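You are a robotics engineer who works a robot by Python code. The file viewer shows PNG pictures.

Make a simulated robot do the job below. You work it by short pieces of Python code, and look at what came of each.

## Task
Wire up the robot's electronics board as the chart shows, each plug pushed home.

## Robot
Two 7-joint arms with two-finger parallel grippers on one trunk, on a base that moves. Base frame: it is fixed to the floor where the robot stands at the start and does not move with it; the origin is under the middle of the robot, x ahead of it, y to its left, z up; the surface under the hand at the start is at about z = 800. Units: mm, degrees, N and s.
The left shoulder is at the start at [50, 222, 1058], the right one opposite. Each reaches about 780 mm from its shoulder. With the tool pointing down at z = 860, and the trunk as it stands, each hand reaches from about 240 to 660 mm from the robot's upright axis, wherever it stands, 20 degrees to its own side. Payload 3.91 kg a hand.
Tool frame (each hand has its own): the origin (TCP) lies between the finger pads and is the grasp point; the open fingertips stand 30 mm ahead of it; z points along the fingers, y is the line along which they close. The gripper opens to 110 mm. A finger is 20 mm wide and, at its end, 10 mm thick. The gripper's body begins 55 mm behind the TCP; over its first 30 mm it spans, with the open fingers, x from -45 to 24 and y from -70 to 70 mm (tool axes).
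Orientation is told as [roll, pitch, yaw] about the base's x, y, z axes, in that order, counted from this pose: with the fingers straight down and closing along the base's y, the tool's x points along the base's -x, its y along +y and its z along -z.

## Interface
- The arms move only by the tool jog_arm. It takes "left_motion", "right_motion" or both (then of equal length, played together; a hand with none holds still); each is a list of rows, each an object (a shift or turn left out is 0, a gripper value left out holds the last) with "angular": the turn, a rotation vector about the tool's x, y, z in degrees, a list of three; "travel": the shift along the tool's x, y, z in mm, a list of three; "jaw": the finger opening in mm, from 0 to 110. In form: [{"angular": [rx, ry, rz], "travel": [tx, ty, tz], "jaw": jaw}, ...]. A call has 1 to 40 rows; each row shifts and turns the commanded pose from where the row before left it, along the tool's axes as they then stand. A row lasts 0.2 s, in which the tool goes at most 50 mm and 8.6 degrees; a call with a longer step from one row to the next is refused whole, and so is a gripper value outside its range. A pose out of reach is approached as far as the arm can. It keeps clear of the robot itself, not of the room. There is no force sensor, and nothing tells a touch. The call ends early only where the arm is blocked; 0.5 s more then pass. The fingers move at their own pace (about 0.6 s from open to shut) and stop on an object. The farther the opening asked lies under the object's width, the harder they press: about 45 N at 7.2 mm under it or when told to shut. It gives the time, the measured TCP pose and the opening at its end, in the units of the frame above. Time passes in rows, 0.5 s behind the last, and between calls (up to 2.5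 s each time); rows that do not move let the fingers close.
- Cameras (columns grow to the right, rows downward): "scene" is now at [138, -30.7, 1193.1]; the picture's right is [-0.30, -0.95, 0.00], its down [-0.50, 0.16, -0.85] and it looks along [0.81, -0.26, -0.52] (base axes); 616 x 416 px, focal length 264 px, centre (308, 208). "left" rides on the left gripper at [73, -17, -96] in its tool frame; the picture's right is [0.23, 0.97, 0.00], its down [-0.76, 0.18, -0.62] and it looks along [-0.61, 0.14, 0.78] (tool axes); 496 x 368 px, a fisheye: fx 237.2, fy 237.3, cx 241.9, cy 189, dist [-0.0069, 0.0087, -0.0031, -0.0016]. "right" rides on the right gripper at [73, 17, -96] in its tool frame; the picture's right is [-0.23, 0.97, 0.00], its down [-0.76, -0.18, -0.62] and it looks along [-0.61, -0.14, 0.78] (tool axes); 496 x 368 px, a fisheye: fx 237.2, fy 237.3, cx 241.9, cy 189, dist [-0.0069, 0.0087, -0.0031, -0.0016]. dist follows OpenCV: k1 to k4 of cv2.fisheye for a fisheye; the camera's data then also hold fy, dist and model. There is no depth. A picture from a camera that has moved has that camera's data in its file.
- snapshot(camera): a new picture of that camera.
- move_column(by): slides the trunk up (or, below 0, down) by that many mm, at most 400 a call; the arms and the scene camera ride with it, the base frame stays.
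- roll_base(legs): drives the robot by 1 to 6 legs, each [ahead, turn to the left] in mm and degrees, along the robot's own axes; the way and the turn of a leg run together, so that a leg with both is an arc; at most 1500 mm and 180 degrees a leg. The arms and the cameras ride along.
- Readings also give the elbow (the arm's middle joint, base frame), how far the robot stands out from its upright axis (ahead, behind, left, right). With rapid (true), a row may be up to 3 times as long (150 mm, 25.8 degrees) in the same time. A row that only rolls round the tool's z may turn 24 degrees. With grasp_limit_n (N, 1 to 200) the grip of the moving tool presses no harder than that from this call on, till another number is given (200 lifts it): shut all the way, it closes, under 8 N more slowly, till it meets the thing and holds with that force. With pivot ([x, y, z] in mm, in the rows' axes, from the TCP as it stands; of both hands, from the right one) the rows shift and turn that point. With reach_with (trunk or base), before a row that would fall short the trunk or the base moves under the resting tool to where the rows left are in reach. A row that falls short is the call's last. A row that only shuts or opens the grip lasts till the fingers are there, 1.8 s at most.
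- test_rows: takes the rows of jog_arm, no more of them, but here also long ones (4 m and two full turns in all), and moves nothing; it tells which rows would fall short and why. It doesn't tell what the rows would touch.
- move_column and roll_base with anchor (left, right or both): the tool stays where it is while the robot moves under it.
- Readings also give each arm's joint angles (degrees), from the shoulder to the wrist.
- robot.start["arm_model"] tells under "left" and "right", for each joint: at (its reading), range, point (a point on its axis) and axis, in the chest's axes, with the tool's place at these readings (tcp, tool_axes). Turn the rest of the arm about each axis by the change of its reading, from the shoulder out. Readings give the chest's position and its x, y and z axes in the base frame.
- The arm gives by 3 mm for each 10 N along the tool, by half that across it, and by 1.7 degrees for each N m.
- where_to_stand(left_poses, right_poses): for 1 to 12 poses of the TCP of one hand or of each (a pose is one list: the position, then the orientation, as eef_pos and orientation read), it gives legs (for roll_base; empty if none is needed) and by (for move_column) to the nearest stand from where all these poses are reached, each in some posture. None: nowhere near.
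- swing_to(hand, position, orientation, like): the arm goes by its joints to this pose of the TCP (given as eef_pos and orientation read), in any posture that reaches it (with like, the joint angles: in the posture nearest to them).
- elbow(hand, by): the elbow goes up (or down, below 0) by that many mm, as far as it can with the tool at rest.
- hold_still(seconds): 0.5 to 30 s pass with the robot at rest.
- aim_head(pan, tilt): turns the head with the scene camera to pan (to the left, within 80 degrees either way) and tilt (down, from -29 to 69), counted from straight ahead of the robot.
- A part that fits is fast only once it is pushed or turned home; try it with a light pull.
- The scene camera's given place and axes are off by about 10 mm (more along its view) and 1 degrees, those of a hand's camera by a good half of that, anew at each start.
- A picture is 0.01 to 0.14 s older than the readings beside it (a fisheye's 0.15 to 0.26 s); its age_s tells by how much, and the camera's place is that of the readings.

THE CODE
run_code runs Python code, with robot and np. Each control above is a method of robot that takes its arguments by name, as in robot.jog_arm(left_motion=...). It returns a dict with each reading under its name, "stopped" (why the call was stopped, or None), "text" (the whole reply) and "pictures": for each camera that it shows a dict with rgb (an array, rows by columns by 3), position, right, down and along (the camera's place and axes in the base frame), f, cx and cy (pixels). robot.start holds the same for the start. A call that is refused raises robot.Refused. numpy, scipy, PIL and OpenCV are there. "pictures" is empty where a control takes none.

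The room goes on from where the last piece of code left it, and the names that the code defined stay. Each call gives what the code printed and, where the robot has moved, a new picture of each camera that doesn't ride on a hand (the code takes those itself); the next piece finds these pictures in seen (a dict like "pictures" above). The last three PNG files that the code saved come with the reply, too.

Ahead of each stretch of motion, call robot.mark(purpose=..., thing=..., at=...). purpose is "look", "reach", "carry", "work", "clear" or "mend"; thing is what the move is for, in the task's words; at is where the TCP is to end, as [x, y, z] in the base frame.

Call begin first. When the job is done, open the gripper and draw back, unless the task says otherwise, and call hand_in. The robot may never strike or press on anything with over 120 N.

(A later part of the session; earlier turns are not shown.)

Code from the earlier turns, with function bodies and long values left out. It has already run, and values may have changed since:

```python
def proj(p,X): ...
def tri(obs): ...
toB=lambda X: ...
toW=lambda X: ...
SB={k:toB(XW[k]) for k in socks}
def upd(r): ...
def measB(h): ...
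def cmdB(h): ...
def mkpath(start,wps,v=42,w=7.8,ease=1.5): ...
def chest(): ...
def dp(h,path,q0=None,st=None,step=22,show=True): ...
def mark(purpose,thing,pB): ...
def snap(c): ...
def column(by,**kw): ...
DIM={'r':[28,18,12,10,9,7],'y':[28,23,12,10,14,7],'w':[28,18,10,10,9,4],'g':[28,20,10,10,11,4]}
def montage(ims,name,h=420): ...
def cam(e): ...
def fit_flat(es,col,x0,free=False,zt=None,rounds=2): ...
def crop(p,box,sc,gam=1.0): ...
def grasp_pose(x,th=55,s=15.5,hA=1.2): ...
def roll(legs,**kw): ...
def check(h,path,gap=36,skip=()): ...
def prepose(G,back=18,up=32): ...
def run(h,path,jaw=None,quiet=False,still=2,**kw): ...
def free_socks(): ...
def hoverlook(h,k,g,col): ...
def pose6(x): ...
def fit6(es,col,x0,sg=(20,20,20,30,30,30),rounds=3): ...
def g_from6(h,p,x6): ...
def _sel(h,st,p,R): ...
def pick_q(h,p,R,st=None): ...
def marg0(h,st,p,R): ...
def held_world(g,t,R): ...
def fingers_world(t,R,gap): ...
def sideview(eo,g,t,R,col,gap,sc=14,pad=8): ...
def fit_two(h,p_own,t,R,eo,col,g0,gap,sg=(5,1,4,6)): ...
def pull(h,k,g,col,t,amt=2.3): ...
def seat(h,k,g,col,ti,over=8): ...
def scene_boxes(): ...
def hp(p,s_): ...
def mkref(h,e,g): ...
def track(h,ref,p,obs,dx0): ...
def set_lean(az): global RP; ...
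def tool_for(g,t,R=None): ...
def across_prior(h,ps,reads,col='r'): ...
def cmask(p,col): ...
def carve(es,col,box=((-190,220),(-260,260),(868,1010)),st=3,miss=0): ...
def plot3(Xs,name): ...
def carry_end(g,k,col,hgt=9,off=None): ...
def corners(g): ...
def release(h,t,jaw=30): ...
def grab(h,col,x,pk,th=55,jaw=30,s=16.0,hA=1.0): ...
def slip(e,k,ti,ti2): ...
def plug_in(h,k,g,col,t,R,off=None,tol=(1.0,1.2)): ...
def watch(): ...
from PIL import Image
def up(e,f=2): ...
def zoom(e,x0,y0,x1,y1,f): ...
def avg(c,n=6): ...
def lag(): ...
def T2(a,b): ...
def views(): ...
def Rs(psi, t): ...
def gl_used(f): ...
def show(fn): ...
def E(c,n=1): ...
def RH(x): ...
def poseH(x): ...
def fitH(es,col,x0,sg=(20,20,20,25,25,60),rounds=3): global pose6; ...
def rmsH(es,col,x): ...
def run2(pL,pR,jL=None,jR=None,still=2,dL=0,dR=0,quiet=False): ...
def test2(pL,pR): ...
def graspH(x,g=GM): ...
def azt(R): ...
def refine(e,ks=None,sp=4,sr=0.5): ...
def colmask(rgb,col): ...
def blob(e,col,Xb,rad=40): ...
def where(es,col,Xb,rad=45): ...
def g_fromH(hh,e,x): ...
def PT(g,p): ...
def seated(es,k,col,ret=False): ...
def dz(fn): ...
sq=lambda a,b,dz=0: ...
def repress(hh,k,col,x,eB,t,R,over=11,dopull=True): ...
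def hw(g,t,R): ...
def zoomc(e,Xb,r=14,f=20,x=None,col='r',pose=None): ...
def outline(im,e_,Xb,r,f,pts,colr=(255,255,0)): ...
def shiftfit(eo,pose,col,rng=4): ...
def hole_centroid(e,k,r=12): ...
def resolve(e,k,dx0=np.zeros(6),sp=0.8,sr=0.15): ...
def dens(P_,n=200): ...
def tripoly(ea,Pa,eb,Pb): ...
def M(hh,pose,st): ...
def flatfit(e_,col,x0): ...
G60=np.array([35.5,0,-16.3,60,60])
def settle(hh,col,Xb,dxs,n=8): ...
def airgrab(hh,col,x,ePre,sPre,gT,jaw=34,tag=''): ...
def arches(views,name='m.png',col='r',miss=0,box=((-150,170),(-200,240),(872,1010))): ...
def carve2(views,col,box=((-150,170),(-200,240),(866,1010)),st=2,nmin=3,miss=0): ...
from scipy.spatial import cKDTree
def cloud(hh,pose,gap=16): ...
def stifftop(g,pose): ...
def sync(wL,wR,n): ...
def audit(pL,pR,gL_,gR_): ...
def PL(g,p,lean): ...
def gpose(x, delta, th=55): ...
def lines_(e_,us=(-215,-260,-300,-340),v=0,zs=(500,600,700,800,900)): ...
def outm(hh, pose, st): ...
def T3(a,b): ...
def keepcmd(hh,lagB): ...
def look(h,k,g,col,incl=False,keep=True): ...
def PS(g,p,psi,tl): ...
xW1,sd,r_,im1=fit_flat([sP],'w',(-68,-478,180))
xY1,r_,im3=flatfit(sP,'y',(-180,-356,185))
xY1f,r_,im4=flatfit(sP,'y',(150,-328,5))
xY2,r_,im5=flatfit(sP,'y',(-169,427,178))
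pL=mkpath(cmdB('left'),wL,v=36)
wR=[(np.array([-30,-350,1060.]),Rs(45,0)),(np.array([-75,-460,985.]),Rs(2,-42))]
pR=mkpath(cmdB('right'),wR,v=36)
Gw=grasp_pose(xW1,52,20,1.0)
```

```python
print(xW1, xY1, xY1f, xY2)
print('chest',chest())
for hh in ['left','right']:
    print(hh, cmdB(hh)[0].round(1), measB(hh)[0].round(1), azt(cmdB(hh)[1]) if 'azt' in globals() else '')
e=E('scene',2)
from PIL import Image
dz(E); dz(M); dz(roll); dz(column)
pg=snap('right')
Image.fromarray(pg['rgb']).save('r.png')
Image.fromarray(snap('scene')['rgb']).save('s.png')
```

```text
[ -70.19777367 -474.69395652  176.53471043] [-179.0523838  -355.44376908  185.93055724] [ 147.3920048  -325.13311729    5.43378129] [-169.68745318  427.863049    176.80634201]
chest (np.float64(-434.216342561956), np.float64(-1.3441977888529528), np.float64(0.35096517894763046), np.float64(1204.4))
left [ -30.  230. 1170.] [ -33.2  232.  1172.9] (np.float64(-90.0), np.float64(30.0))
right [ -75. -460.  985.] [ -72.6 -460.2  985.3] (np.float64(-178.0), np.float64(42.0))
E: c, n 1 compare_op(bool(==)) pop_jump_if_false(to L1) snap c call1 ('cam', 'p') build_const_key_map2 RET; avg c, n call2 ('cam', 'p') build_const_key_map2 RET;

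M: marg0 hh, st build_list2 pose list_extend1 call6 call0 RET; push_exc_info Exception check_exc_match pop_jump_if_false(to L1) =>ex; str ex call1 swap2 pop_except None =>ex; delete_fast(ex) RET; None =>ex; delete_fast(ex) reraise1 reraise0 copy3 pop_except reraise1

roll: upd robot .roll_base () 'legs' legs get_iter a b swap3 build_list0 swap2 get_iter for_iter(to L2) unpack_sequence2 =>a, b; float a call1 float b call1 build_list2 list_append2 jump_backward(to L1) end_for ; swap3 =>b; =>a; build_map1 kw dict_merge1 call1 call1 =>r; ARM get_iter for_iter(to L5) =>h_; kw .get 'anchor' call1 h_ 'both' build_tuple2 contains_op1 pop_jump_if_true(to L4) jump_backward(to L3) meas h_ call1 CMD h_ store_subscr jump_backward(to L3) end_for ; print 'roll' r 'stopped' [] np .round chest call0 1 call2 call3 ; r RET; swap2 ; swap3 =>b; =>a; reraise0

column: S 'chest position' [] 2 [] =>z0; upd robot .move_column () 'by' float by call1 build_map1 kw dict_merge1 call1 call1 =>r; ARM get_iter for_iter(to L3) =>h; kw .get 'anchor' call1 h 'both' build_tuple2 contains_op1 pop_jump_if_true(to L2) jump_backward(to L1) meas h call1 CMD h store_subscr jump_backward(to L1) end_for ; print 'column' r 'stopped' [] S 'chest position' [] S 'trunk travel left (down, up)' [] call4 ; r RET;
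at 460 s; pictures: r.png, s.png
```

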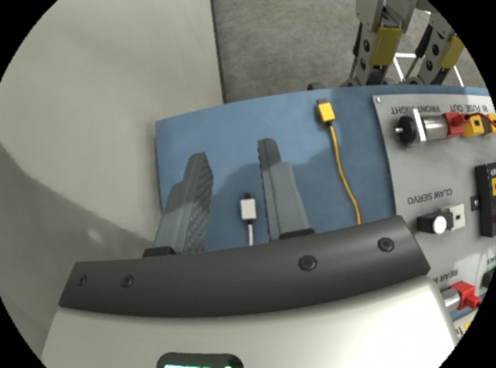

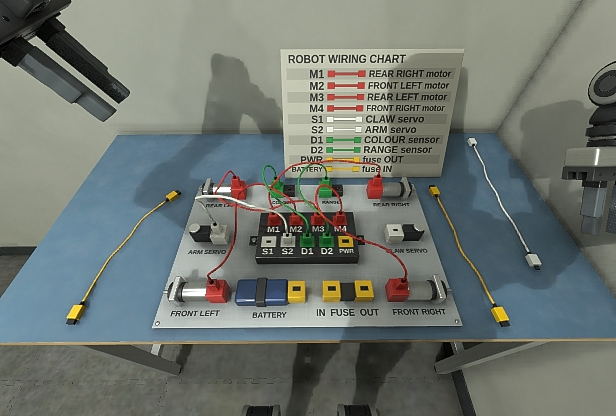

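```python
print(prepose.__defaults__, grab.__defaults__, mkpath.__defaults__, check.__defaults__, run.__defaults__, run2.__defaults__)
G=grasp_pose(xW1,52,20,1.0); P0=prepose(G)
print(G[0],azt(G[1]),P0[0])
for st in [(-434,-1,0.35,1204),(-400,-1,0.35,1204),(-385,-1,0.35,1204),(-374,-1,0.35,1204)]:
    print(st,[M('right',p,st) for p in [P0,G,(np.array([60,-120,1380.]),Rs(100,38))]])
dz(marg0)
dz(airgrab); dz(settle)
```

```text
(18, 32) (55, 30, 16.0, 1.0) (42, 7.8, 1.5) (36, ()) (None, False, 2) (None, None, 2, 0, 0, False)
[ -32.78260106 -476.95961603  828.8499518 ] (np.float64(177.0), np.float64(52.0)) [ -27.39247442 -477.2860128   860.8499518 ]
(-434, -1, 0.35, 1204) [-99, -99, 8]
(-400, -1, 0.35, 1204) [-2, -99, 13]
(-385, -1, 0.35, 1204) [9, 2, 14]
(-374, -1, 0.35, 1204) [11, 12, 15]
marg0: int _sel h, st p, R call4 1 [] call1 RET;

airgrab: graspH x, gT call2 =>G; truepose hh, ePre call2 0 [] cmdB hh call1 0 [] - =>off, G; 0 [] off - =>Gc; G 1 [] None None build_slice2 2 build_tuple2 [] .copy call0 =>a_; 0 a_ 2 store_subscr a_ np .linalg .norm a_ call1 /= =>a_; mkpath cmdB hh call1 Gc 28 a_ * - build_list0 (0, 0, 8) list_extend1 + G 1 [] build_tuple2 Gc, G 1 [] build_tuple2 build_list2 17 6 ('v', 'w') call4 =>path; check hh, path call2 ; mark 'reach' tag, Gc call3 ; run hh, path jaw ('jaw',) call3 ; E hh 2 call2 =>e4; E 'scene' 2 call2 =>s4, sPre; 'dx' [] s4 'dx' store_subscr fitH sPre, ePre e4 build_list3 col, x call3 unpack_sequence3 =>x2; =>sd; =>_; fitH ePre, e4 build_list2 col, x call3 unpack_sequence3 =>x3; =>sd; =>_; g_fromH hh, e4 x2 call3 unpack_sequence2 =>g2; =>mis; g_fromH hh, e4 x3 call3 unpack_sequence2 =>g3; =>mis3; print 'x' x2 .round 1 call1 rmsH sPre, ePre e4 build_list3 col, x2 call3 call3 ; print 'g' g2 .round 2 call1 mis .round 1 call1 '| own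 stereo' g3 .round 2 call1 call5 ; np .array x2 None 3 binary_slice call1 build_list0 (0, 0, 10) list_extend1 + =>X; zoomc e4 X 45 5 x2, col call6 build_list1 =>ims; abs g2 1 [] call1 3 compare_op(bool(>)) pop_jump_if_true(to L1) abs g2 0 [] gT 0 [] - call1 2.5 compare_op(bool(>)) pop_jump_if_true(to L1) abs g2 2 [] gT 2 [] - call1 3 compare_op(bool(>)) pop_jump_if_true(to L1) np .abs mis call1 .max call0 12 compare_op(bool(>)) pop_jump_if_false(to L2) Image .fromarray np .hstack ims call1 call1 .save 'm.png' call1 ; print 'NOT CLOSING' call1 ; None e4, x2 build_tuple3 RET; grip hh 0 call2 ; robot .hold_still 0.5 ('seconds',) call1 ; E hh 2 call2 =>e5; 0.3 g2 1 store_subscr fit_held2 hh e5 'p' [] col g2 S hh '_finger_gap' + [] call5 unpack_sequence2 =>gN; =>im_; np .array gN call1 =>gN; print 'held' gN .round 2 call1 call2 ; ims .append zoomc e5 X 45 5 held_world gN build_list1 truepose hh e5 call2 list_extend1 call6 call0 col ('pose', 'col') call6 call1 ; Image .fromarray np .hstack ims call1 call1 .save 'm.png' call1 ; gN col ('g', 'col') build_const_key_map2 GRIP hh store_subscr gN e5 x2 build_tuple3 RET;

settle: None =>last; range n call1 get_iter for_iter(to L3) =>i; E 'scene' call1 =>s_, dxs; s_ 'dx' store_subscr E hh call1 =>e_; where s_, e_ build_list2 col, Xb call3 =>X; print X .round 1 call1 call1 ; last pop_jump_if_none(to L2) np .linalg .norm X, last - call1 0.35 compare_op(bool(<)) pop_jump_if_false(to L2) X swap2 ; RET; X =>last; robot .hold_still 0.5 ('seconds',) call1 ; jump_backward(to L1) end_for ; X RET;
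at 460 s; pictures: none, as the robot has not moved
```

```python
mark('reach','white cable plug (for CLAW servo)',P0[0])
r=roll([(62,0)])
keepcmd('left',np.array([-2.5,1.5,2.5])); keepcmd('right',np.array([0,0,-1.0]))
print(cmdB('right')[0],cmdB('left')[0])
path=mkpath(cmdB('right'),[P0],v=36)
print(check('right',path,28))
```

```text
roll None [-371.7   -1.1    0.2 1202.8]
[ -10.05231036 -459.40528955  986.9       ] [  29.68257566  231.07956813 1170.1       ]
6 rows; margin 8 | every row is in reach | [('finger', 'table', 34.0, 5), ('body', 'table', 58.8, 5), ('body', 'wall', 77.7, 5), ('wrist', 'wall', 89.6, 5)]
True
at 461 s; pictures: scene
```

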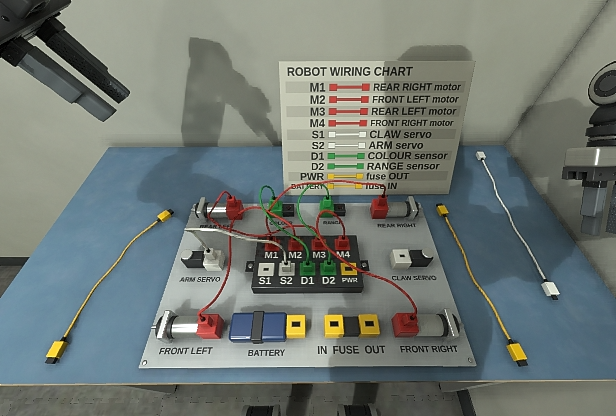

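```python
run('right',path,28)
pk=snap('right')
xf,sd,rms,ims=fit_flat([dict(cam='right',p=pk)],'w',xW1)
print(xf,sd,rms)
montage([crop(pk,(170,90,320,240),3),ims[0]],'a.png',450)
```

```text
right at [ -27.4 -477.3  859.8] err [ 0.  0. -1.] [ 0.1  0.1 -0. ] gap 27.7 q [71, 47, -112, 40, 105, -109, -6] zc 1204.1
[ -70.13118925 -474.75824467  176.60132066] [0.00867755 0.01413598 0.04988974] 1.0806071246811926
at 463 s; pictures: scene, a.png
```

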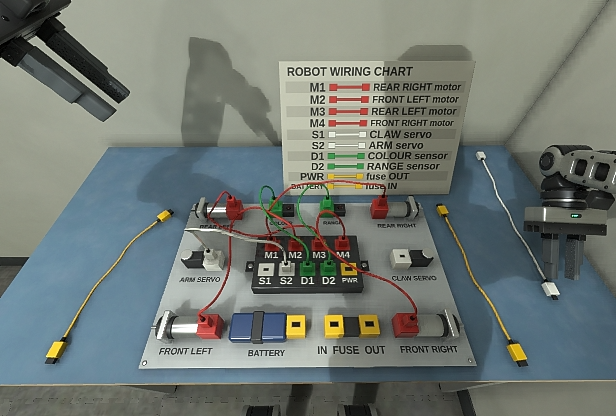

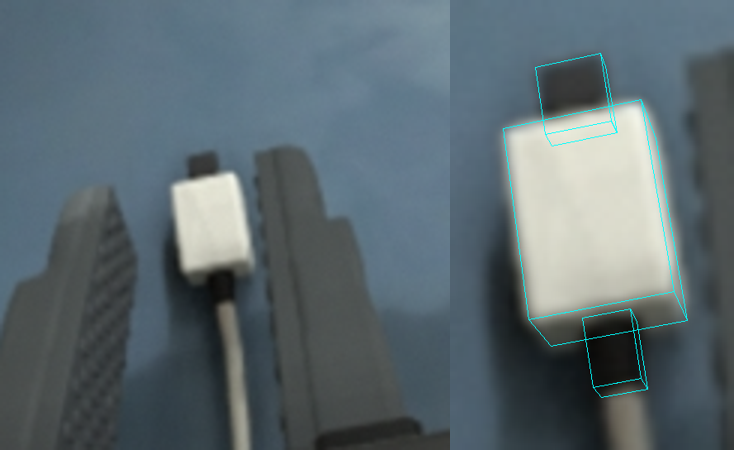

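```python
xW1=xf.copy()
G=grasp_pose(xf,52,20,1.0)
mark('reach','white cable plug (for CLAW servo)',G[0])
g=grab('right','w',xf,pk,52,28,20.0,1.0)
print(g)
```

```text
every row is in reach [('finger', 'table', 2.0, 0), ('body', 'table', 26.8, 0), ('wrist', 'table', 59.8, 0)]
right at [ -33.9 -478.1  828.6] err [-1.  -0.4 -1. ] [0.2 0.2 0. ] gap 27.7 q [66, 43, -111, 34, 105, -107, -9] zc 1204.1
before [ 36.2    0.77 -21.62  52.11  52.11] yaw err -0.3
gap 15.6 None
held [ 36.69   0.59 -22.06  52.11  52.11]
[ 36.69109174   0.58775747 -22.05660307  52.11210403  52.11210403]
at 465 s; pictures: scene, a.png
```

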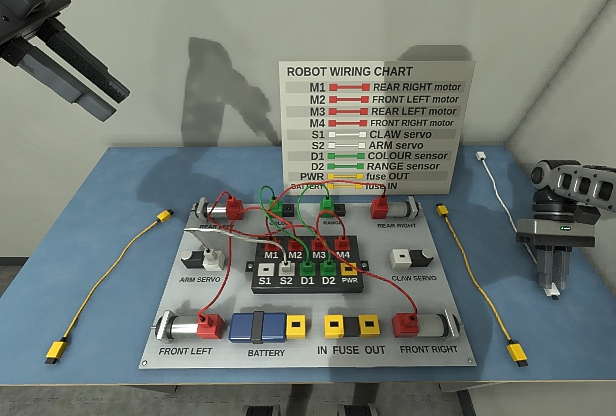

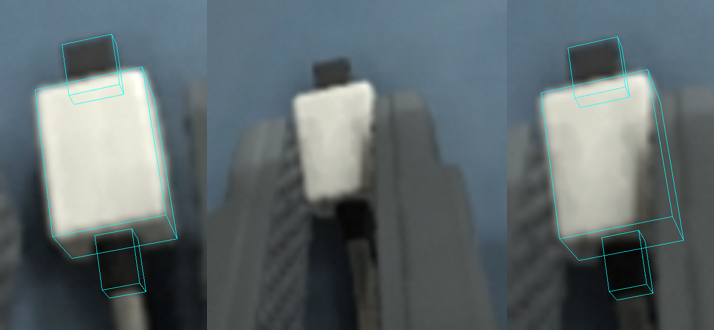

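```python
gW1=np.array(g)
A=lambda *a: np.array(a,float)
wps=[(A(-33,-478,870),Rs(-3,-51)),(A(-25,-474,1030),Rs(3,-28)),(A(-10,-450,1215),Rs(22,6)),(A(25,-330,1352),Rs(60,28)),(A(60,-120,1380),Rs(100,38))]
path=mkpath(cmdB('right'),wps,v=32,w=6.5)
print(len(path)); print(check('right',path,16))
dz(check)
for p,R in path[::3]: print(p.round(0),np.round(azt(R)))
```

```text
28
28 rows; margin 4 | every row is in reach | [('finger', 'table', 15.2, 0), ('body', 'table', 40.5, 0), ('wrist', 'table', 73.9, 0), ('body', 'wall', 77.5, 0)]
True
check: dp h, path call2 unpack_sequence2 =>m, qs; test h, path call2 =>t_; clear h, path gap, skip call4 =>c; print len path call1 'rows; margin' round m call1 '|' t_ None 230 binary_slice '|' c call7 ; t_ .startswith 'every' call1 copy1 to_bool pop_jump_if_false(to L1) ; c 0 [] 2 [] 0 compare_op(>) RET;

[ -33. -478.  842.] [177.  52.]
[ -31. -477.  930.] [179.  42.]
[ -25. -474. 1025.] [-177.   29.]
[ -19. -467. 1119.] [-175.   13.]
[ -11. -452. 1207.] [25.  4.]
[   2. -417. 1281.] [44. 15.]
[  19. -356. 1340.] [56. 24.]
[  35. -281. 1364.] [73. 31.]
[  50. -189. 1377.] [90. 35.]
[  60. -120. 1380.] [100.  38.]
at 465 s; pictures: scene
```

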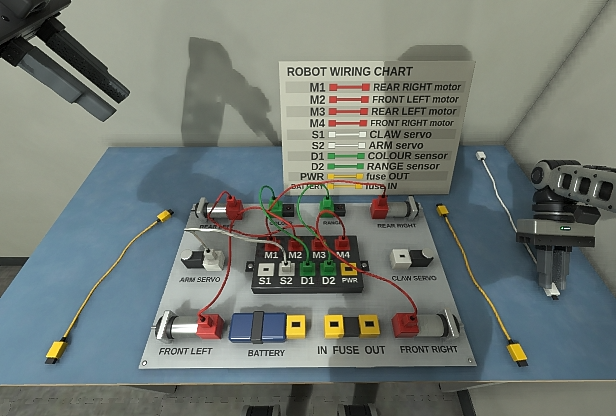

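```python
m,qs=dp('right',path)
st=chest()
print([M('right',p,st) for p in path])
print(np.round(qs[::3]))
```

```text
[12, 13, 13, 13, 11, 10, 9, 8, 5, 4, 4, 4, 4, 6, 6, 7, 7, 8, 10, 12, 14, 16, 16, 15, 15, 15, 15, 15]
[[  75.   44. -129.   39.  118. -102.   -8.]
 [  99.   59. -134.   68.  112. -101.    2.]
 [ 122.   70. -135.   85.  106. -105.    7.]
 [ 143.   77. -134.   93.  103. -110.    2.]
 [ 158.   78. -131.   95.  106. -110.   -5.]
 [ 162.   70. -129.   88.  118. -108.  -18.]
 [ 155.   62. -118.   81.  129. -105.  -28.]
 [ 154.   53. -121.   77.  144.  -99.  -41.]
 [ 139.   43. -103.   71.  148.  -99.  -46.]
 [ 131.   33.  -94.   64.  149.  -99.  -50.]]
at 465 s; pictures: none, as the robot has not moved
```

```python
best=[]
for t2,t3,ps2,ps3 in [(-28,6,3,22),(-38,-10,3,22),(-20,15,3,22),(-35,-5,20,45),(-20,15,20,45),(-30,0,-10,10)]:
    wps=[(A(-33,-478,870),Rs(-3,-51)),(A(-25,-474,1030),Rs(ps2,t2)),(A(-10,-450,1215),Rs(ps3,t3)),(A(25,-330,1352),Rs(65,26)),(A(60,-120,1380),Rs(100,38))]
    p_=mkpath(cmdB('right'),wps,v=32,w=6.5)
    print((t2,t3,ps2,ps3),len(p_),round(dp('right',p_)[0],1))
```

```text
(-28, 6, 3, 22) 29 4.4
(-38, -10, 3, 22) 30 0.6
(-20, 15, 3, 22) 28 5.9
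(-35, -5, 20, 45) 27 2.0
(-20, 15, 20, 45) 29 6.3
(-30, 0, -10, 10) 31 3.6
at 465 s; pictures: none, as the robot has not moved
```

```python
wps=[(A(-33,-478,870),Rs(-3,-49)),(A(-25,-474,1030),Rs(14,-17)),(A(-10,-450,1215),Rs(42,17)),(A(25,-330,1352),Rs(68,29)),(A(60,-120,1380),Rs(100,38))]
path=mkpath(cmdB('right'),wps,v=31,w=6.5)
ok=check('right',path,16)
if ok:
    mark('carry','white cable (CLAW servo to S1)',path[-1][0])
    run('right',path)
    upd(robot.hold_still(seconds=2.5))
    s1=E('scene',3)
    Image.fromarray(snap('left')['rgb']).save('l.png')
```

```text
29 rows; margin 6 | every row is in reach | [('finger', 'table', 14.5, 0), ('body', 'table', 40.7, 0), ('wrist', 'table', 74.6, 0), ('body', 'wall', 77.5, 0)]
right at [  61.8 -120.9 1379.4] err [ 1.8 -0.9 -0.6] [-0.   0.1  0.2] gap 15.6 q [121, 32, -75, 64, 137, -105, -44] zc 1204.5
at 474 s; pictures: scene, l.png
```

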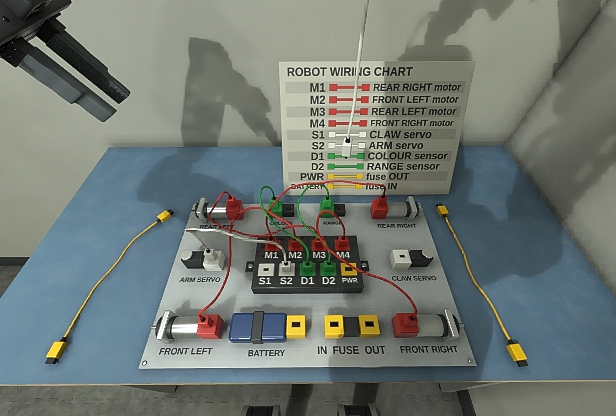

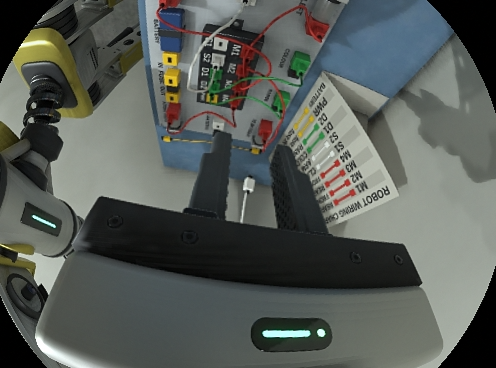

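```python
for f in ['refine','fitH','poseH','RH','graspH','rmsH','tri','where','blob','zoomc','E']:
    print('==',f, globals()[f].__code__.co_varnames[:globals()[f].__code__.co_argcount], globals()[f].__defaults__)
dz(RH); dz(poseH); dz(graspH); dz(tri); dz(where); dz(fitH)
```

```text
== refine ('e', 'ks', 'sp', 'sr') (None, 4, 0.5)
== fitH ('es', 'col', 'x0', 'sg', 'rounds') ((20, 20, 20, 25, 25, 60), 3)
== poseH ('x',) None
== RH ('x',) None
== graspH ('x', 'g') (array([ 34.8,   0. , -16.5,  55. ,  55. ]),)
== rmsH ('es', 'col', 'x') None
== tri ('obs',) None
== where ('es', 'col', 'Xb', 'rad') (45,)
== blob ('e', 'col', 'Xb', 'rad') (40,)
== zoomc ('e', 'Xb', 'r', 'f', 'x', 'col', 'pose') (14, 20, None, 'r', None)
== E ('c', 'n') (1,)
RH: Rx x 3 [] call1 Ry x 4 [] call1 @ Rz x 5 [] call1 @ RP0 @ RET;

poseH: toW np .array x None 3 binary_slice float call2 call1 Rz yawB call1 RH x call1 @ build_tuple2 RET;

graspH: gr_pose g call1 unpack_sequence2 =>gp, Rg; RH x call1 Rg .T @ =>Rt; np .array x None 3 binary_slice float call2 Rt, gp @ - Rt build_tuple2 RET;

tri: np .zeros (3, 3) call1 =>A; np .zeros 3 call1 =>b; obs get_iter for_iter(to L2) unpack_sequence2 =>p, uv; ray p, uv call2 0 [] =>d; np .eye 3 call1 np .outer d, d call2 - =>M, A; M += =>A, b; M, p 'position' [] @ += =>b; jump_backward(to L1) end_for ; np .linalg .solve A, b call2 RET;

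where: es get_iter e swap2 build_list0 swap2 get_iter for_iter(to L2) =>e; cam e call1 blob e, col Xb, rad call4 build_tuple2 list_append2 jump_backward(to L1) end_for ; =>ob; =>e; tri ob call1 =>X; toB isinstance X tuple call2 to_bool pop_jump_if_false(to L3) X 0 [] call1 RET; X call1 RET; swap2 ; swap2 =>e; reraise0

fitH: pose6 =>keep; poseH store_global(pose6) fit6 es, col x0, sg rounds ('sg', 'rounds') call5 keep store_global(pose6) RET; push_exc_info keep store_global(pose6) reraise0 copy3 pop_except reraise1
at 474 s; pictures: none, as the robot has not moved
```

```python
dz(refine); dz(cam)
print(free_socks() if callable(free_socks) else free_socks)
s1=E('scene',3); l1=E('left',3)
r_=refine(s1,['S1','PWR','OUT','IN','BAT','CLAW'])
print(type(r_), s1.keys(), s1.get('dx'))
X=toB(tri([(cam(s1),(347,149)),(cam(l1),(248,185))]))
print(X)
Image.fromarray(np.hstack([zoomc(s1,X,40,5),zoomc(l1,X,40,5)])).save('m.png')
```

```text
refine: ks copy1 to_bool pop_jump_if_true(to L1) ; free_socks call0 =>ks; addpic e 'cam' [] e 'p' [] ks 4 ('srch',) call4 ; PICS .pop call0 =>pc, pc; 'obs' [] =>ob; np .array ob get_iter k swap2 build_list0 swap2 get_iter for_iter(to L3) =>k; toW np .array SB k [] call1 call1 list_append2 jump_backward(to L2) end_for ; swap2 =>k; call1 store_deref(Xw) np .array list ob .values call0 call1 call1 store_deref(U) 0.2 store_deref(sc) U Xw e sc sp sr build_tuple6 <code object f_ at 0x7fc12e2b4c30, file "code143", line 7> make_function set_function_attribute(closure) =>f_; least_squares f_ np .zeros 6 call1 'soft_l1' 2 ('loss', 'f_scale') call4 =>r; r .x e 'dx' store_subscr print 'refine' list ob call1 r .x .round 2 call1 'rms px' np .sqrt np .mean r .fun None -6 binary_slice sc * 2 ** call1 call1 .round 2 call1 call5 ; e RET; swap2 ; swap2 =>k; reraise0

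cam: adj e 'p' [] DX e 'cam' [] [] e .get 'dx' 0 call2 + call2 RET;

['OUT', 'IN', 'BAT', 'CLAW', 'PWR', 'S1']
refine ['S1', 'OUT', 'IN', 'BAT', 'CLAW'] [-0.66  0.02  0.67 -0.01  0.07 -0.04] rms px 0.04
<class 'dict'> dict_keys(['cam', 'p', 'dx']) [-0.65552134  0.01698931  0.67070744 -0.01235489  0.07334252 -0.03605569]
[  77.8643582   -62.75806594 1047.42095412]
at 476 s; pictures: m.png
```

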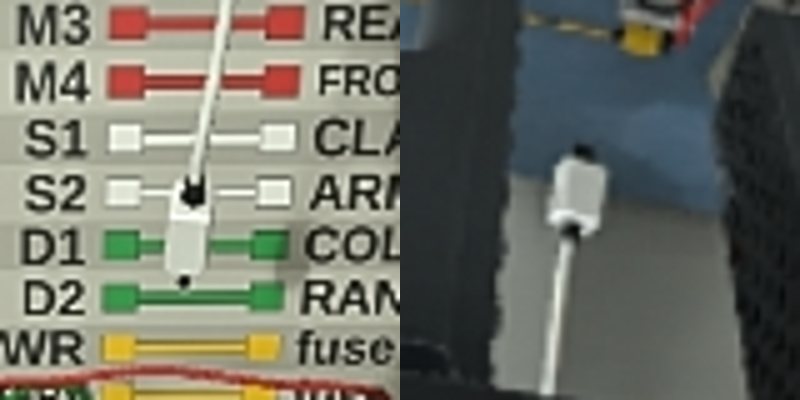

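```python
res=[]
for yaw in [60,75,90,105,120]:
    x0=np.array([X[0],X[1]+1,X[2]-10,8,0,yaw])
    try:
        x,sd,_=fitH([s1,l1],'w',x0)
        res.append((x,rmsH([s1,l1],'w',x))); print(x.round(1),sd.round(1),res[-1][1])
    except Exception as ex: print(ex)
print(DIM['w'])
ims=[np.vstack([zoomc(s1,X,25,6,x,'w'),zoomc(l1,X,25,6,x,'w')]) for x,_ in res]
Image.fromarray(np.hstack(ims)).save('m.png')
```

```text
[  78.1  -63.5 1040.     3.2   -0.1   47.2] [0.2 0.2 0.2 0.5 0.4 1. ] [5.79701085427388, 3.2542748455252304]
[  74.7  -58.1 1039.6   11.2   -0.7   29.7] [0.2 0.2 0.1 0.5 0.5 1. ] [5.7742344512313535, 3.5699961718206787]
[  79.9  -62.1 1037.8    6.     1.5   59.4] [0.2 0.2 0.2 0.7 0.6 1.2] [6.0732118462114615, 1.9008901013673936]
[  72.6  -60.6 1042.    -1.6   -2.8  120.7] [0.2 0.2 0.1 0.4 0.4 1.1] [5.756014689578514, 4.167188802921412]
[  74.1  -62.1 1040.6    1.4   -4.3  128. ] [0.2 0.2 0.1 0.6 0.5 1.1] [5.855811853193175, 3.776065179335117]
[23, 16.2, 12, 8.8, 7.9, 3.6]
at 476 s; pictures: m.png
```

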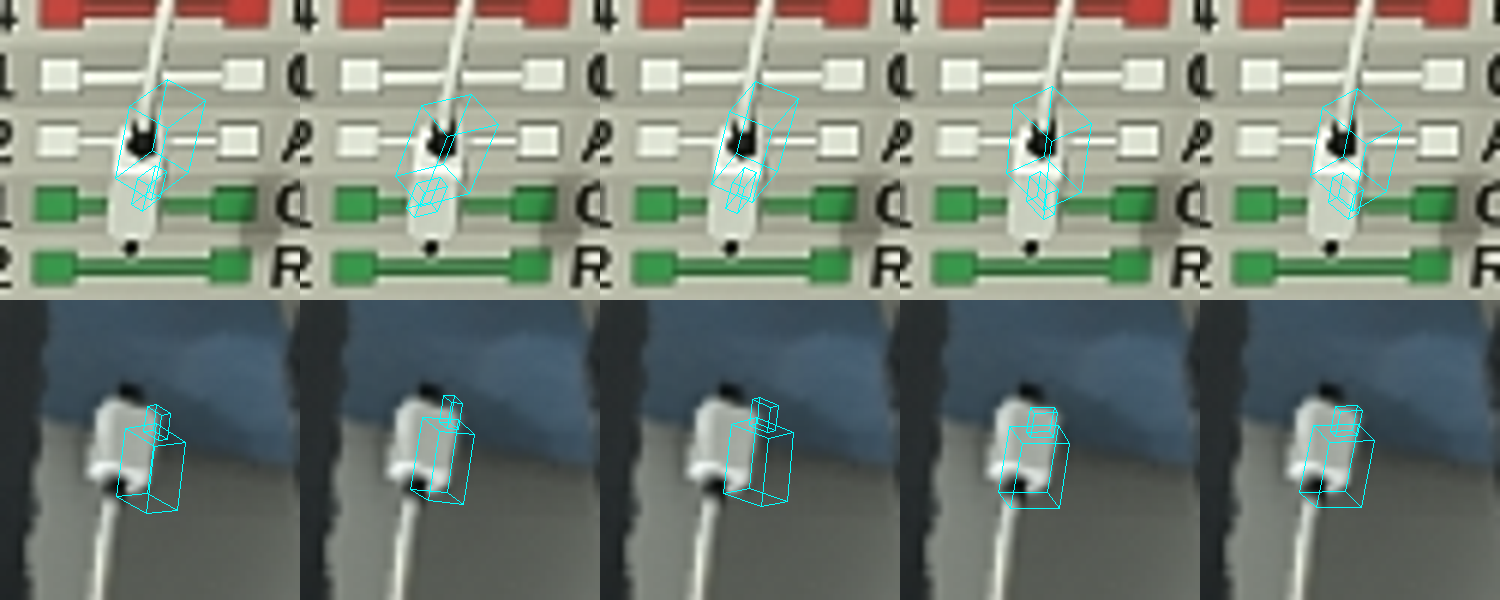

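```python
dz(zoomc)
us=proj(cam(s1),toW(X)); ul=proj(cam(l1),toW(X)); print(us,ul)
s2=E('scene',3); s2['dx']=s1['dx']; l2=E('left',3)
def cr(e,c,r,f):
    im=Image.fromarray(np.clip(e['p']['rgb'],0,255).astype('uint8')).crop((c[0]-r,c[1]-r,c[0]+r,c[1]+r)).resize((2*r*f,2*r*f),Image.BICUBIC)
    return np.array(im)
Image.fromarray(np.vstack([np.hstack([cr(s1,(347,150),25,8),cr(l1,(248,185),25,8)]),np.hstack([cr(s2,(347,150),25,8),cr(l2,(248,185),25,8)])])).save('m.png')
```

```text
zoomc: cam e call1 =>cm; np .array proj cm toW np .array Xb float call2 call1 call2 call1 .ravel call0 =>c; int c 0 [] call1 r - =>x0; int c 1 [] call1 r - =>y0; Image .fromarray e 'p' [] 'rgb' [] call1 .crop x0, y0 x0 2 r * + y0 2 r * + build_tuple4 call1 .resize 2 r * f * 2 r * f * build_tuple2 Image .BICUBIC call2 =>im; x pop_jump_if_not_none(to L1) pose pop_jump_if_none(to L17) pose pop_jump_if_not_none(to L2) poseH x call1 jump_forward(to L3) pose unpack_sequence2 =>t_, R_; ImageDraw .Draw im call1 =>dr; DIM col [] =>dm; dm 0 [] unary_negative dm 1 [] unary_negative 2 / dm 2 [] unary_negative 2 / build_tuple3 0 dm 1 [] 2 / dm 2 [] 2 / build_tuple3 build_tuple2 0 dm 4 [] unary_negative 2 / dm 5 [] unary_negative 2 / build_tuple3 dm 3 [] dm 4 [] 2 / dm 5 [] 2 / build_tuple3 build_tuple2 build_tuple2 get_iter for_iter(to L16) unpack_sequence2 =>lo; =>hi; np .array lo 0 [] hi 0 [] build_tuple2 get_iter a b c_ swap4 build_list0 swap2 get_iter for_iter(to L10) =>a; lo 1 [] hi 1 [] build_tuple2 get_iter get_iter for_iter(to L9) =>b; lo 2 [] hi 2 [] build_tuple2 get_iter get_iter for_iter(to L8) =>c_; a b c_ build_list3 list_append4 jump_backward(to L7) end_for ; jump_backward(to L6) end_for ; jump_backward(to L5) end_for ; swap4 =>c_; =>b; =>a; call1 =>P_; np .array proj cm P_ R_ .T @ t_ + call2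 call1 x0, y0 build_list2 - f * =>uv; range 8 call1 get_iter for_iter(to L15) =>i; (1, 2, 4) get_iter for_iter(to L14) =>b; i b & to_bool pop_jump_if_false(to L13) jump_backward(to L12) dr .line tuple uv i [] call1 tuple uv i b | [] call1 build_list2 (0, 255, 255) ('fill',) call2 ; jump_backward(to L12) end_for ; jump_backward(to L11) end_for ; jump_backward(to L4) end_for ; np .array im call1 RET; swap2 ; swap4 =>c_; =>b; =>a; reraise0

[[347.38051464 147.57441653]] [[247.48332316 183.94604908]]
at 476 s; pictures: m.png
```

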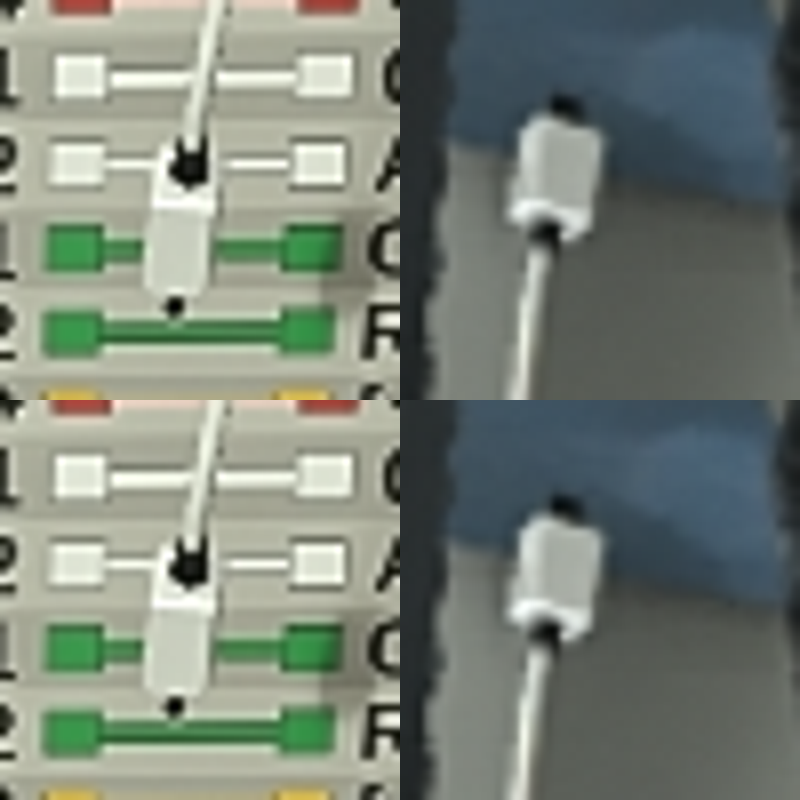

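```python
ps=lambda x,y:(322+x/8,125+y/8); pl=lambda x,y:(223+(x-400)/8,160+y/8)
Xn=toB(tri([(cam(s2),ps(174,310)),(cam(l2),pl(566,102))]))
Xb_=toB(tri([(cam(s2),ps(188,165)),(cam(l2),pl(543,236))]))
print(Xn,Xb_,np.linalg.norm(Xb_-Xn))
d=(Xb_-Xn)/np.linalg.norm(Xb_-Xn)
o=Xn+7.5*d
res=[]
for yaw in [70,90,110]:
    x0=np.array([*o,-np.degrees(np.arcsin(d[1])),np.degrees(np.arcsin(d[0])),yaw])
    x,sd,_=fitH([s2,l2],'w',x0)
    res.append((x,rmsH([s2,l2],'w',x))); print(x0.round(1),x.round(1),sd.round(1),res[-1][1])
X=o+12*d
ims=[np.vstack([zoomc(s2,X,22,8,x,'w'),zoomc(l2,X,22,8,x,'w')]) for x,_ in res]
Image.fromarray(np.hstack(ims)).save('m.png')
```

```text
[  66.63498711  -58.83214017 1026.17432982] [  65.26870645  -57.19215187 1062.41291083] 36.30139168974603
[  66.4  -58.5 1033.7   -2.6   -2.2   70. ] [  67.9  -59.3 1035.5   -4.3   -3.7   73.1] [0.1 0.1 0.1 0.2 0.3 0.5] [3.5812501087643294, 1.982185729911616]
[  66.4  -58.5 1033.7   -2.6   -2.2   90. ] [  68.   -58.1 1035.4   -1.1   -3.8   82.5] [0.1 0.1 0.1 0.1 0.3 0.3] [3.7936229378323434, 2.1023544545699404]
[  66.4  -58.5 1033.7   -2.6   -2.2  110. ] [  68.2  -59.1 1035.3   -3.2   -5.2  107. ] [0.1 0.1 0.1 0.3 0.3 0.7] [4.48973536831665, 2.6363980251005352]
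at 476 s; pictures: m.png
```

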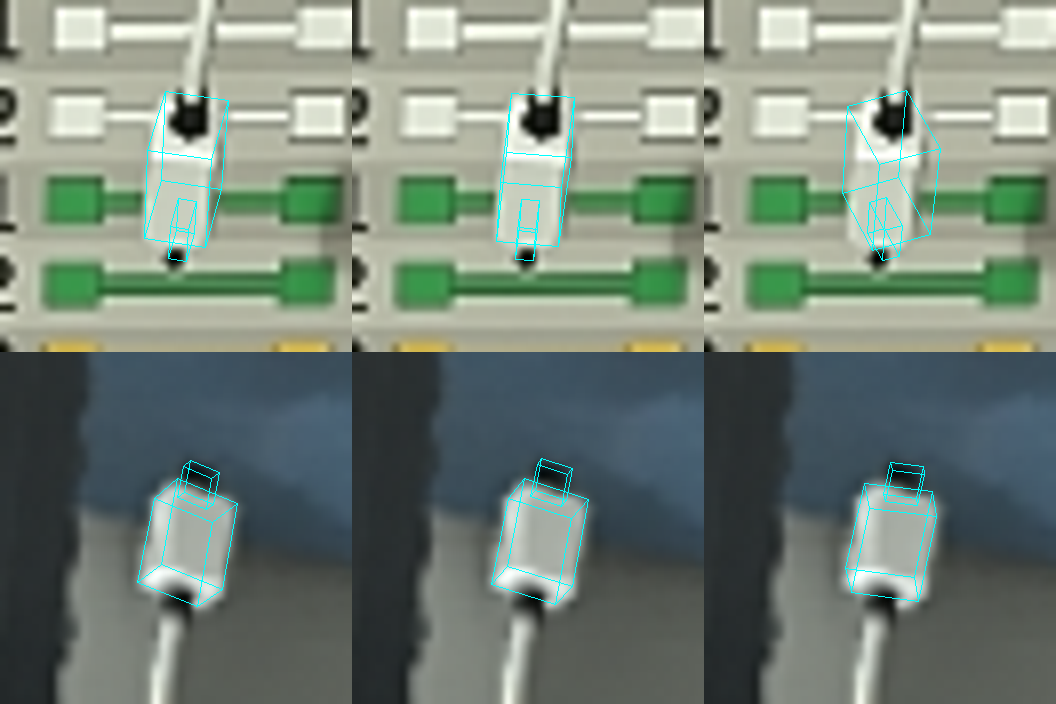

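```python
xH=np.array([68,-58.5,1035.4,-2.5,-3.5,79-180.])
G=graspH(xH,G60); print(G[0].round(1),azt(G[1]))
def preH(G,back=58,upz=22):
    a=G[1][:,2].copy(); a[2]=0; a/=np.linalg.norm(a)
    return (G[0]-back*a+[0,0,upz],G[1])
Pp=preH(G); print(Pp[0])
st=chest(); print(st)
print('pre',M('left',Pp,st),'G',M('left',G,st))
for st in [chest(),(-372,-1,0.2,1240),(-400,-1,0.2,1204),(-434,-1,0.2,1204)]:
    print(st[0],st[3],'S1',[M('left',PL(G60,np.array(SB['S1'])+[0,0,dz_],0),st) for dz_ in (0,40,120)],
      'wait',[M('right',PL(gW1,np.array(SB['S1'])+o_,90),st) for o_ in ([32,-123,130],[40,-180,150],[40,-200,110])],
      'CLAW',[M('right',PL(gW1,np.array(SB['CLAW'])+[0,0,dz_],180),st) for dz_ in (0,40,120)],[M('right',PL(gW1,np.array(SB['CLAW'])+[0,0,100],l_),st) for l_ in (110,135,160)])
dz(PL); dz(tool_for); dz(audit); dz(sync); dz(run2); dz(test2)
```

```text
[  68.9  -41.  1070.3] (np.float64(-95.0), np.float64(32.0))
[  73.5724456    16.85365671 1092.29181885]
(np.float64(-372.0598057889622), np.float64(-1.7115346743722921), np.float64(0.15096517894763117), np.float64(1204.5))
pre 47 G 46
-372.0598057889622 1204.5 S1 [14, 9, 3] wait [25, 26, 27] CLAW [25, 25, 21] [39, 34, 26]
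-372 1240 S1 [19, 13, 5] wait [27, 27, 30] CLAW [26, 25, 22] [41, 36, 28]
-400 1204 S1 [18, 14, 8] wait [31, 32, 34] CLAW [23, 22, 18] [42, 32, 24]
-434 1204 S1 [24, 20, 14] wait [40, 41, 43] CLAW [17, 18, 15] [39, 28, 21]
PL: set_lean lean call1 ; tool_for g np .array p float call2 call2 =>r; set_lean 0 call1 ; r RET;

tool_for: gr_pose g call1 unpack_sequence2 =>tg, Rg; R pop_jump_if_not_none(to L1) RP jump_forward(to L2) R Rg .T @ =>Rt; np .array t float call2 Rt, tg @ - Rt build_tuple2 RET;

audit: zip pL, pR call2 get_iter a b swap3 build_list0 swap2 get_iter for_iter(to L2) unpack_sequence2 =>a, b; cKDTree cloud 'left' a call2 call1 .query cloud 'right' b call2 call1 0 [] .min call0 list_append2 jump_backward(to L1) end_for ; =>dd; =>a; =>b; zip pL, pR call2 get_iter a b swap3 build_list0 swap2 get_iter for_iter(to L4) unpack_sequence2 =>a, b; np .linalg .norm stifftop gL_, a call2 stifftop gR_, b call2 - call1 list_append2 jump_backward(to L3) end_for ; =>cl; =>a; =>b; print 'hands apart' np .round dd call1 .astype int call1 .tolist call0 call2 ; print 'cable span' np .round cl call1 .astype int call1 .tolist call0 call2 ; 'left' pL build_tuple2 'right' pR build_tuple2 build_tuple2 get_iter for_iter(to L6) unpack_sequence2 =>hh, P_; cmdB hh call1 build_list1 P_ + =>Q; print hh 'max step' round max <code object <genexpr> at 0x7fc12e324df0, file "code191", line 22> make_function zip Q, Q 1 None binary_slice call2 get_iter call0 call1 1 call2 round max <code object <genexpr> at 0x7fc12df41110, file "code191", line 22> make_function zip Q, Q 1 None binary_slice call2 get_iter call0 call1 1 call2 call4 ; jump_backward(to L5) end_for ; return_const(None) swap2 ; swap3 =>b; =>a; reraise0 swap2 ; swap3 =>b; =>a; reraise0

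sync: build_list0 =>out; 'left' wL build_tuple2 'right' wR build_tuple2 build_tuple2 get_iter for_iter(to L10) unpack_sequence2 =>hh, w_; cmdB hh call1 build_list1 list w_ call1 + =>P_; np .arange len P_ call1 call1 =>s; PchipInterpolator s np .array P_ get_iter p_ swap2 build_list0 swap2 get_iter for_iter(to L3) =>p_, p_; 0 [] list_append2 jump_backward(to L2) end_for ; swap2 =>p_; call1 call2 =>pi; Slerp s Rot .from_matrix np .array P_ get_iter p_ swap2 build_list0 swap2 get_iter for_iter(to L5) =>p_, p_; 1 [] list_append2 jump_backward(to L4) end_for ; swap2 =>p_; call1 call1 call2 =>sl; np .concatenate enumerate n call1 get_iter i m swap3 build_list0 swap2 get_iter for_iter(to L7) unpack_sequence2 =>i, m; i np .arange 1 m 1 + call2 m / + list_append2 jump_backward(to L6) end_for ; swap3 =>m; =>i; call1 =>ts; out .append ts get_iter t_ swap2 build_list0 swap2 get_iter for_iter(to L9) =>t_, pi; t_ call1 sl min t_, s -1 [] call2 call1 .as_matrix call0 build_tuple2 list_append2 jump_backward(to L8) end_for ; swap2 =>t_; call1 ; jump_backward(to L1) end_for ; out RET; swap2 ; swap2 =>p_; reraise0 swap2 ; swap2 =>p_; reraise0 swap2 ; swap3 =>m; =>i; reraise0 swap2 ; swap2 =>t_; reraise0

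run2: cmdB 'left' call1 build_list1 dL * list pL call1 + cmdB 'right' call1 build_list1 dR * list pR call1 + ('left', 'right') build_const_key_map2 =>P_; max len P_ 'left' [] call1 len P_ 'right' [] call1 call2 still + =>n; P_ get_iter for_iter(to L3) =>hh; P_, hh [] to_bool pop_jump_if_true(to L2) cmdB hh call1 build_list1 P_, hh store_subscr P_, hh copy2 copy2 [] P_, hh [] -1 [] build_list1 n len P_, hh [] call1 - * += swap3 swap2 store_subscr jump_backward(to L1) end_for ; range 0 n 40 call3 get_iter for_iter(to L6) =>i; P_ 'left' [] i, i 40 + binary_slice =>a, P_; 'right' [] i, i 40 + binary_slice =>b; robot .jog_arm torows cmdB 'left' call1 a, jL call3 torows cmdB 'right' call1 b, jR call3 ('left_motion', 'right_motion') call2 =>r; upd r call1 ; toW a -1 [] 0 [] call1 Rz yawB call1 a -1 [] 1 [] @ build_tuple2 CMD 'left' store_subscr toW b -1 [] 0 [] call1 Rz yawB call1 b -1 [] 1 [] @ build_tuple2 CMD 'right' store_subscr r 'stopped' [] to_bool pop_jump_if_true(to L5) 'out of reach' r 'text' [] contains_op0 pop_jump_if_true(to L5) 'short' r 'text' [] None 300 binary_slice contains_op0 pop_jump_if_true(to L5) jump_backward(to L4) print 'STOPPED' r 'stopped' [] r 'text' [] None 500 binary_slice call3 ; ; jump_forward(to L7) end_for ; quiet to_bool pop_jump_if_true(to L10) ('left', 'right') get_iter for_iter(to L9) =>hh; measB hh call1 unpack_sequence2 =>m; =>Rm; cmdB hh call1 unpack_sequence2 =>c; =>Rc; print hh 'at' m .round 1 call1 'err' m c - .round 1 call1 np .degrees Rot .from_matrix Rm Rc .T @ call1 .as_rotvec call0 call1 .round 1 call1 'gap' S hh '_finger_gap' + [] 'q' np .round S hh '_joint angles' + [] call1 .astype int call1 .tolist call0 call10 ; jump_backward(to L8) end_for ; return_const(None) return_const(None)

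test2: list pL call1 list pR call1 ('left', 'right') build_const_key_map2 =>P_; max map len P_ .values call0 call2 call1 =>n; P_ get_iter for_iter(to L3) =>hh; P_, hh [] to_bool pop_jump_if_true(to L2) cmdB hh call1 build_list1 P_, hh store_subscr P_, hh copy2 copy2 [] P_, hh [] -1 [] build_list1 n len P_, hh [] call1 - * += swap3 swap2 store_subscr jump_backward(to L1) end_for ; robot .test_rows torows cmdB 'left' call1 P_ 'left' [] None 40 binary_slice call2 torows cmdB 'right' call1 P_ 'right' [] None 40 binary_slice call2 ('left_motion', 'right_motion') call2 'text' [] None 500 binary_slice RET;
at 476 s; pictures: none, as the robot has not moved
```

```python
path=mkpath(cmdB('left'),[(A(58,110,1120),Pp[1]),(Pp[0]-[-2,-1,2.5],Pp[1])],v=36)
ok=check('left',path,38)
print(min(cKDTree(cloud('left',p)).query(cloud('right',cmdB('right')))[0].min() for p in path))
if ok:
    mark('reach','free plug of the white cable (for S1)',path[-1][0])
    run('left',path,38)
    Xs=None
    sP=E('scene',2); sP['dx']=s1['dx']; eP=E('left',2)
    x,sd,_=fitH([sP,eP],'w',xH); print(x.round(1),sd.round(1),rmsH([sP,eP],'w',x))
    X=x[:3]+[0,0,10]
    Image.fromarray(np.hstack([zoomc(sP,X,25,8,x,'w'),zoomc(eP,X,50,4,x,'w')])).save('m.png')
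```

```text
9 rows; margin 33 | every row is in reach | [('finger', 'plugM2', 190.1, 8), ('finger', 'plugM3', 192.8, 8), ('finger', 'plugM1', 196.2, 8), ('finger', 'plugRANGE', 201.3, 8)]
187.1019026475358
left at [  75.5   20.  1092.9] err [-0.1  2.2  3.1] [ 0.3 -0.1  0. ] gap 37.9 q [95, 33, -88, 96, 112, -68, -41] zc 1205.3
[  62.9  -56.3 1035.3    5.8    8.6 -100.5] [0.  0.1 0.  0.2 0.1 0.2] [5.626195148663496, 3.7239695455332]
at 478 s; pictures: scene, m.png
```

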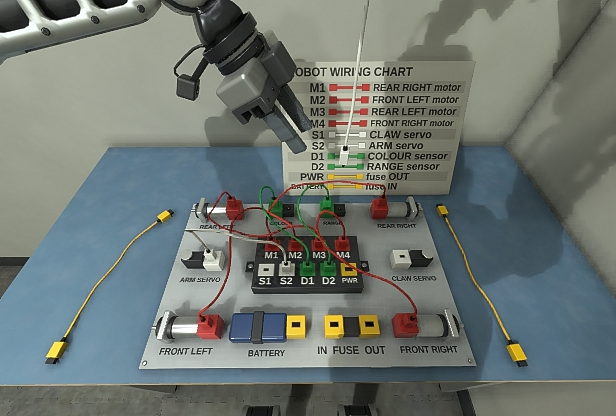

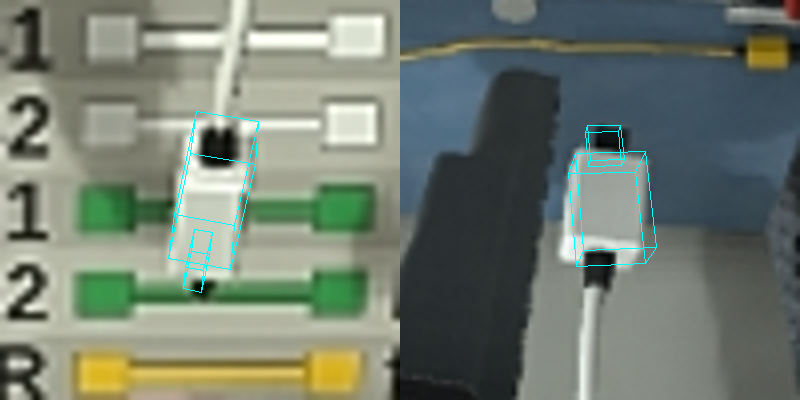

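```python
def darkc(e,uv,r):
    im=e['p']['rgb'].astype(float).mean(2); x0,y0=int(round(uv[0])),int(round(uv[1]))
    w=im[y0-r:y0+r+1,x0-r:x0+r+1]; lo=w.min(); m=np.clip(lo+25-w,0,None)
    yy,xx=np.mgrid[y0-r:y0+r+1,x0-r:x0+r+1]
    return np.array([(m*xx).sum()/m.sum()+0.5,(m*yy).sum()/m.sum()+0.5])
sP=E('scene',3); refine(sP,['S1','PWR','OUT','IN','BAT','CLAW']); eP=E('left',3)
X=np.array([64,-56,1046.])
cs=np.array(proj(cam(sP),toW(X))).ravel().astype(int); cl=np.array(proj(cam(eP),toW(X))).ravel().astype(int)
print(cs,cl)
Image.fromarray(np.hstack([cr(sP,cs,25,10),cr(eP,cl,50,5)])).save('m.png')
```

```text
refine ['S1', 'OUT', 'IN', 'BAT', 'CLAW'] [-0.65 -0.04  0.66 -0.02  0.06 -0.04] rms px 0.04
[343 154] [236 164]
at 478 s; pictures: m.png
```

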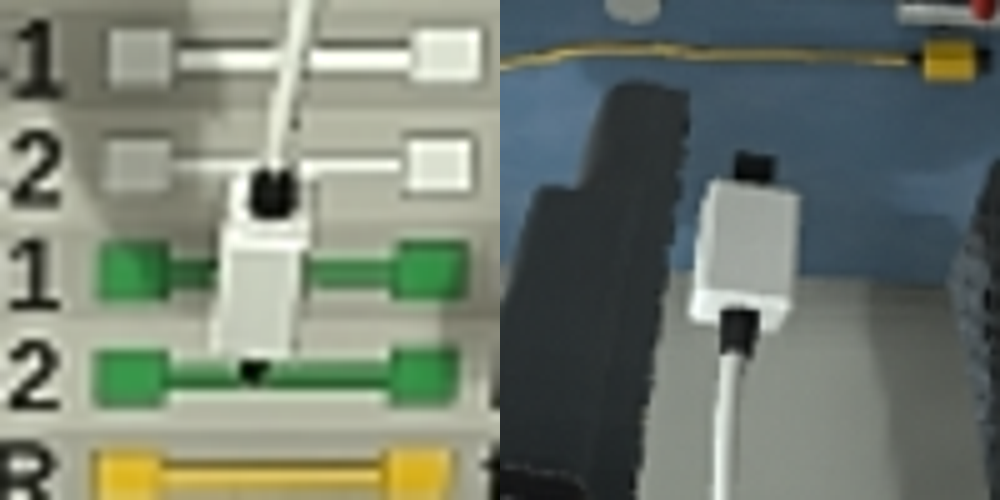

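```python
ps=lambda x,y:(cs[0]-25+x/10,cs[1]-25+y/10); pl=lambda x,y:(cl[0]-50+(x-500)/5,cl[1]-50+y/5)
Xn=toB(tri([(cam(sP),ps(253,375)),(cam(eP),pl(756,156))]))
Xb_=toB(tri([(cam(sP),ps(273,195)),(cam(eP),pl(738,340))]))
print(Xn,Xb_,np.linalg.norm(Xb_-Xn))
d=(Xb_-Xn)/np.linalg.norm(Xb_-Xn); o=Xn+8*d
x0=np.array([*o,-np.degrees(np.arcsin(d[1])),np.degrees(np.arcsin(d[0])),-100])
xa,sd,_=fitH([eP],'w',x0,sg=(1.5,1.5,1.5,5,5,20)); print(x0.round(1),xa.round(1),rmsH([sP,eP],'w',xa))
x,sd,_=fitH([sP,eP],'w',xa); print(x.round(1),sd.round(1),rmsH([sP,eP],'w',x))
X=x[:3]+[0,0,10]
Image.fromarray(np.vstack([np.hstack([zoomc(sP,X,25,8,x_,'w'),zoomc(eP,X,33,6,x_,'w')[:396,:396].copy().repeat(1,0)[np.r_[0:396,392:396]]]) for x_ in (xa,x)])).save('m.png')
```

```text
[  62.92128575  -58.11241252 1023.66467236] [  61.72595038  -57.04079498 1061.52539506] 37.8947425655413
[  62.7  -57.9 1031.7   -1.6   -1.8 -100. ] [  63.5  -52.6 1038.1   -5.7   -0.7 -100.5] [6.623905737215879, 1.9515768217631035]
[  63.4  -55.2 1036.4   -3.    -0.7 -101.1] [0.  0.1 0.  0.2 0.1 0.2] [6.089273560497466, 1.8742206501705347]
at 478 s; pictures: m.png
```

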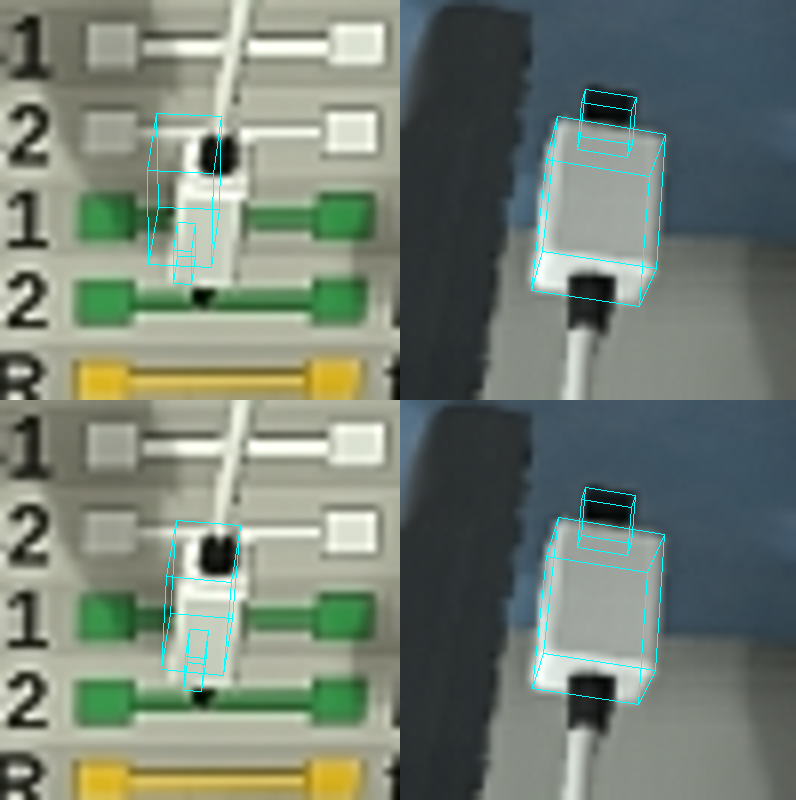

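```python
un=np.array(ps(253,375)); ub=np.array(ps(273,195)); vn=np.array(pl(756,168)); vb=np.array(pl(738,335))
def nb():
    s_=E('scene',2); s_['dx']=sP['dx']; e_=E('left',2)
    a=darkc(s_,ub,4); b=darkc(e_,vb,8); c=darkc(e_,vn,8)
    return s_,e_,a,b,c
for i in range(4):
    s_,e_,a,b,c=nb(); print(a.round(2),b.round(2),c.round(2),toB(tri([(cam(s_),a),(cam(e_),b)])).round(1))
    if i<3: upd(robot.hold_still(seconds=0.5))
```

```text
[345.46 148.57] [234.72 179.14] [236.49 148.2 ] [  63.   -57.3 1059.4]
[345.6  148.66] [234.71 178.  ] [236.68 146.9 ] [  62.9  -57.5 1058.9]
[345.62 148.6 ] [234.66 178.27] [236.52 146.82] [  62.8  -57.5 1059. ]
[345.59 148.6 ] [234.67 178.24] [236.45 146.9 ] [  62.8  -57.5 1059. ]
at 480 s; pictures: scene
```

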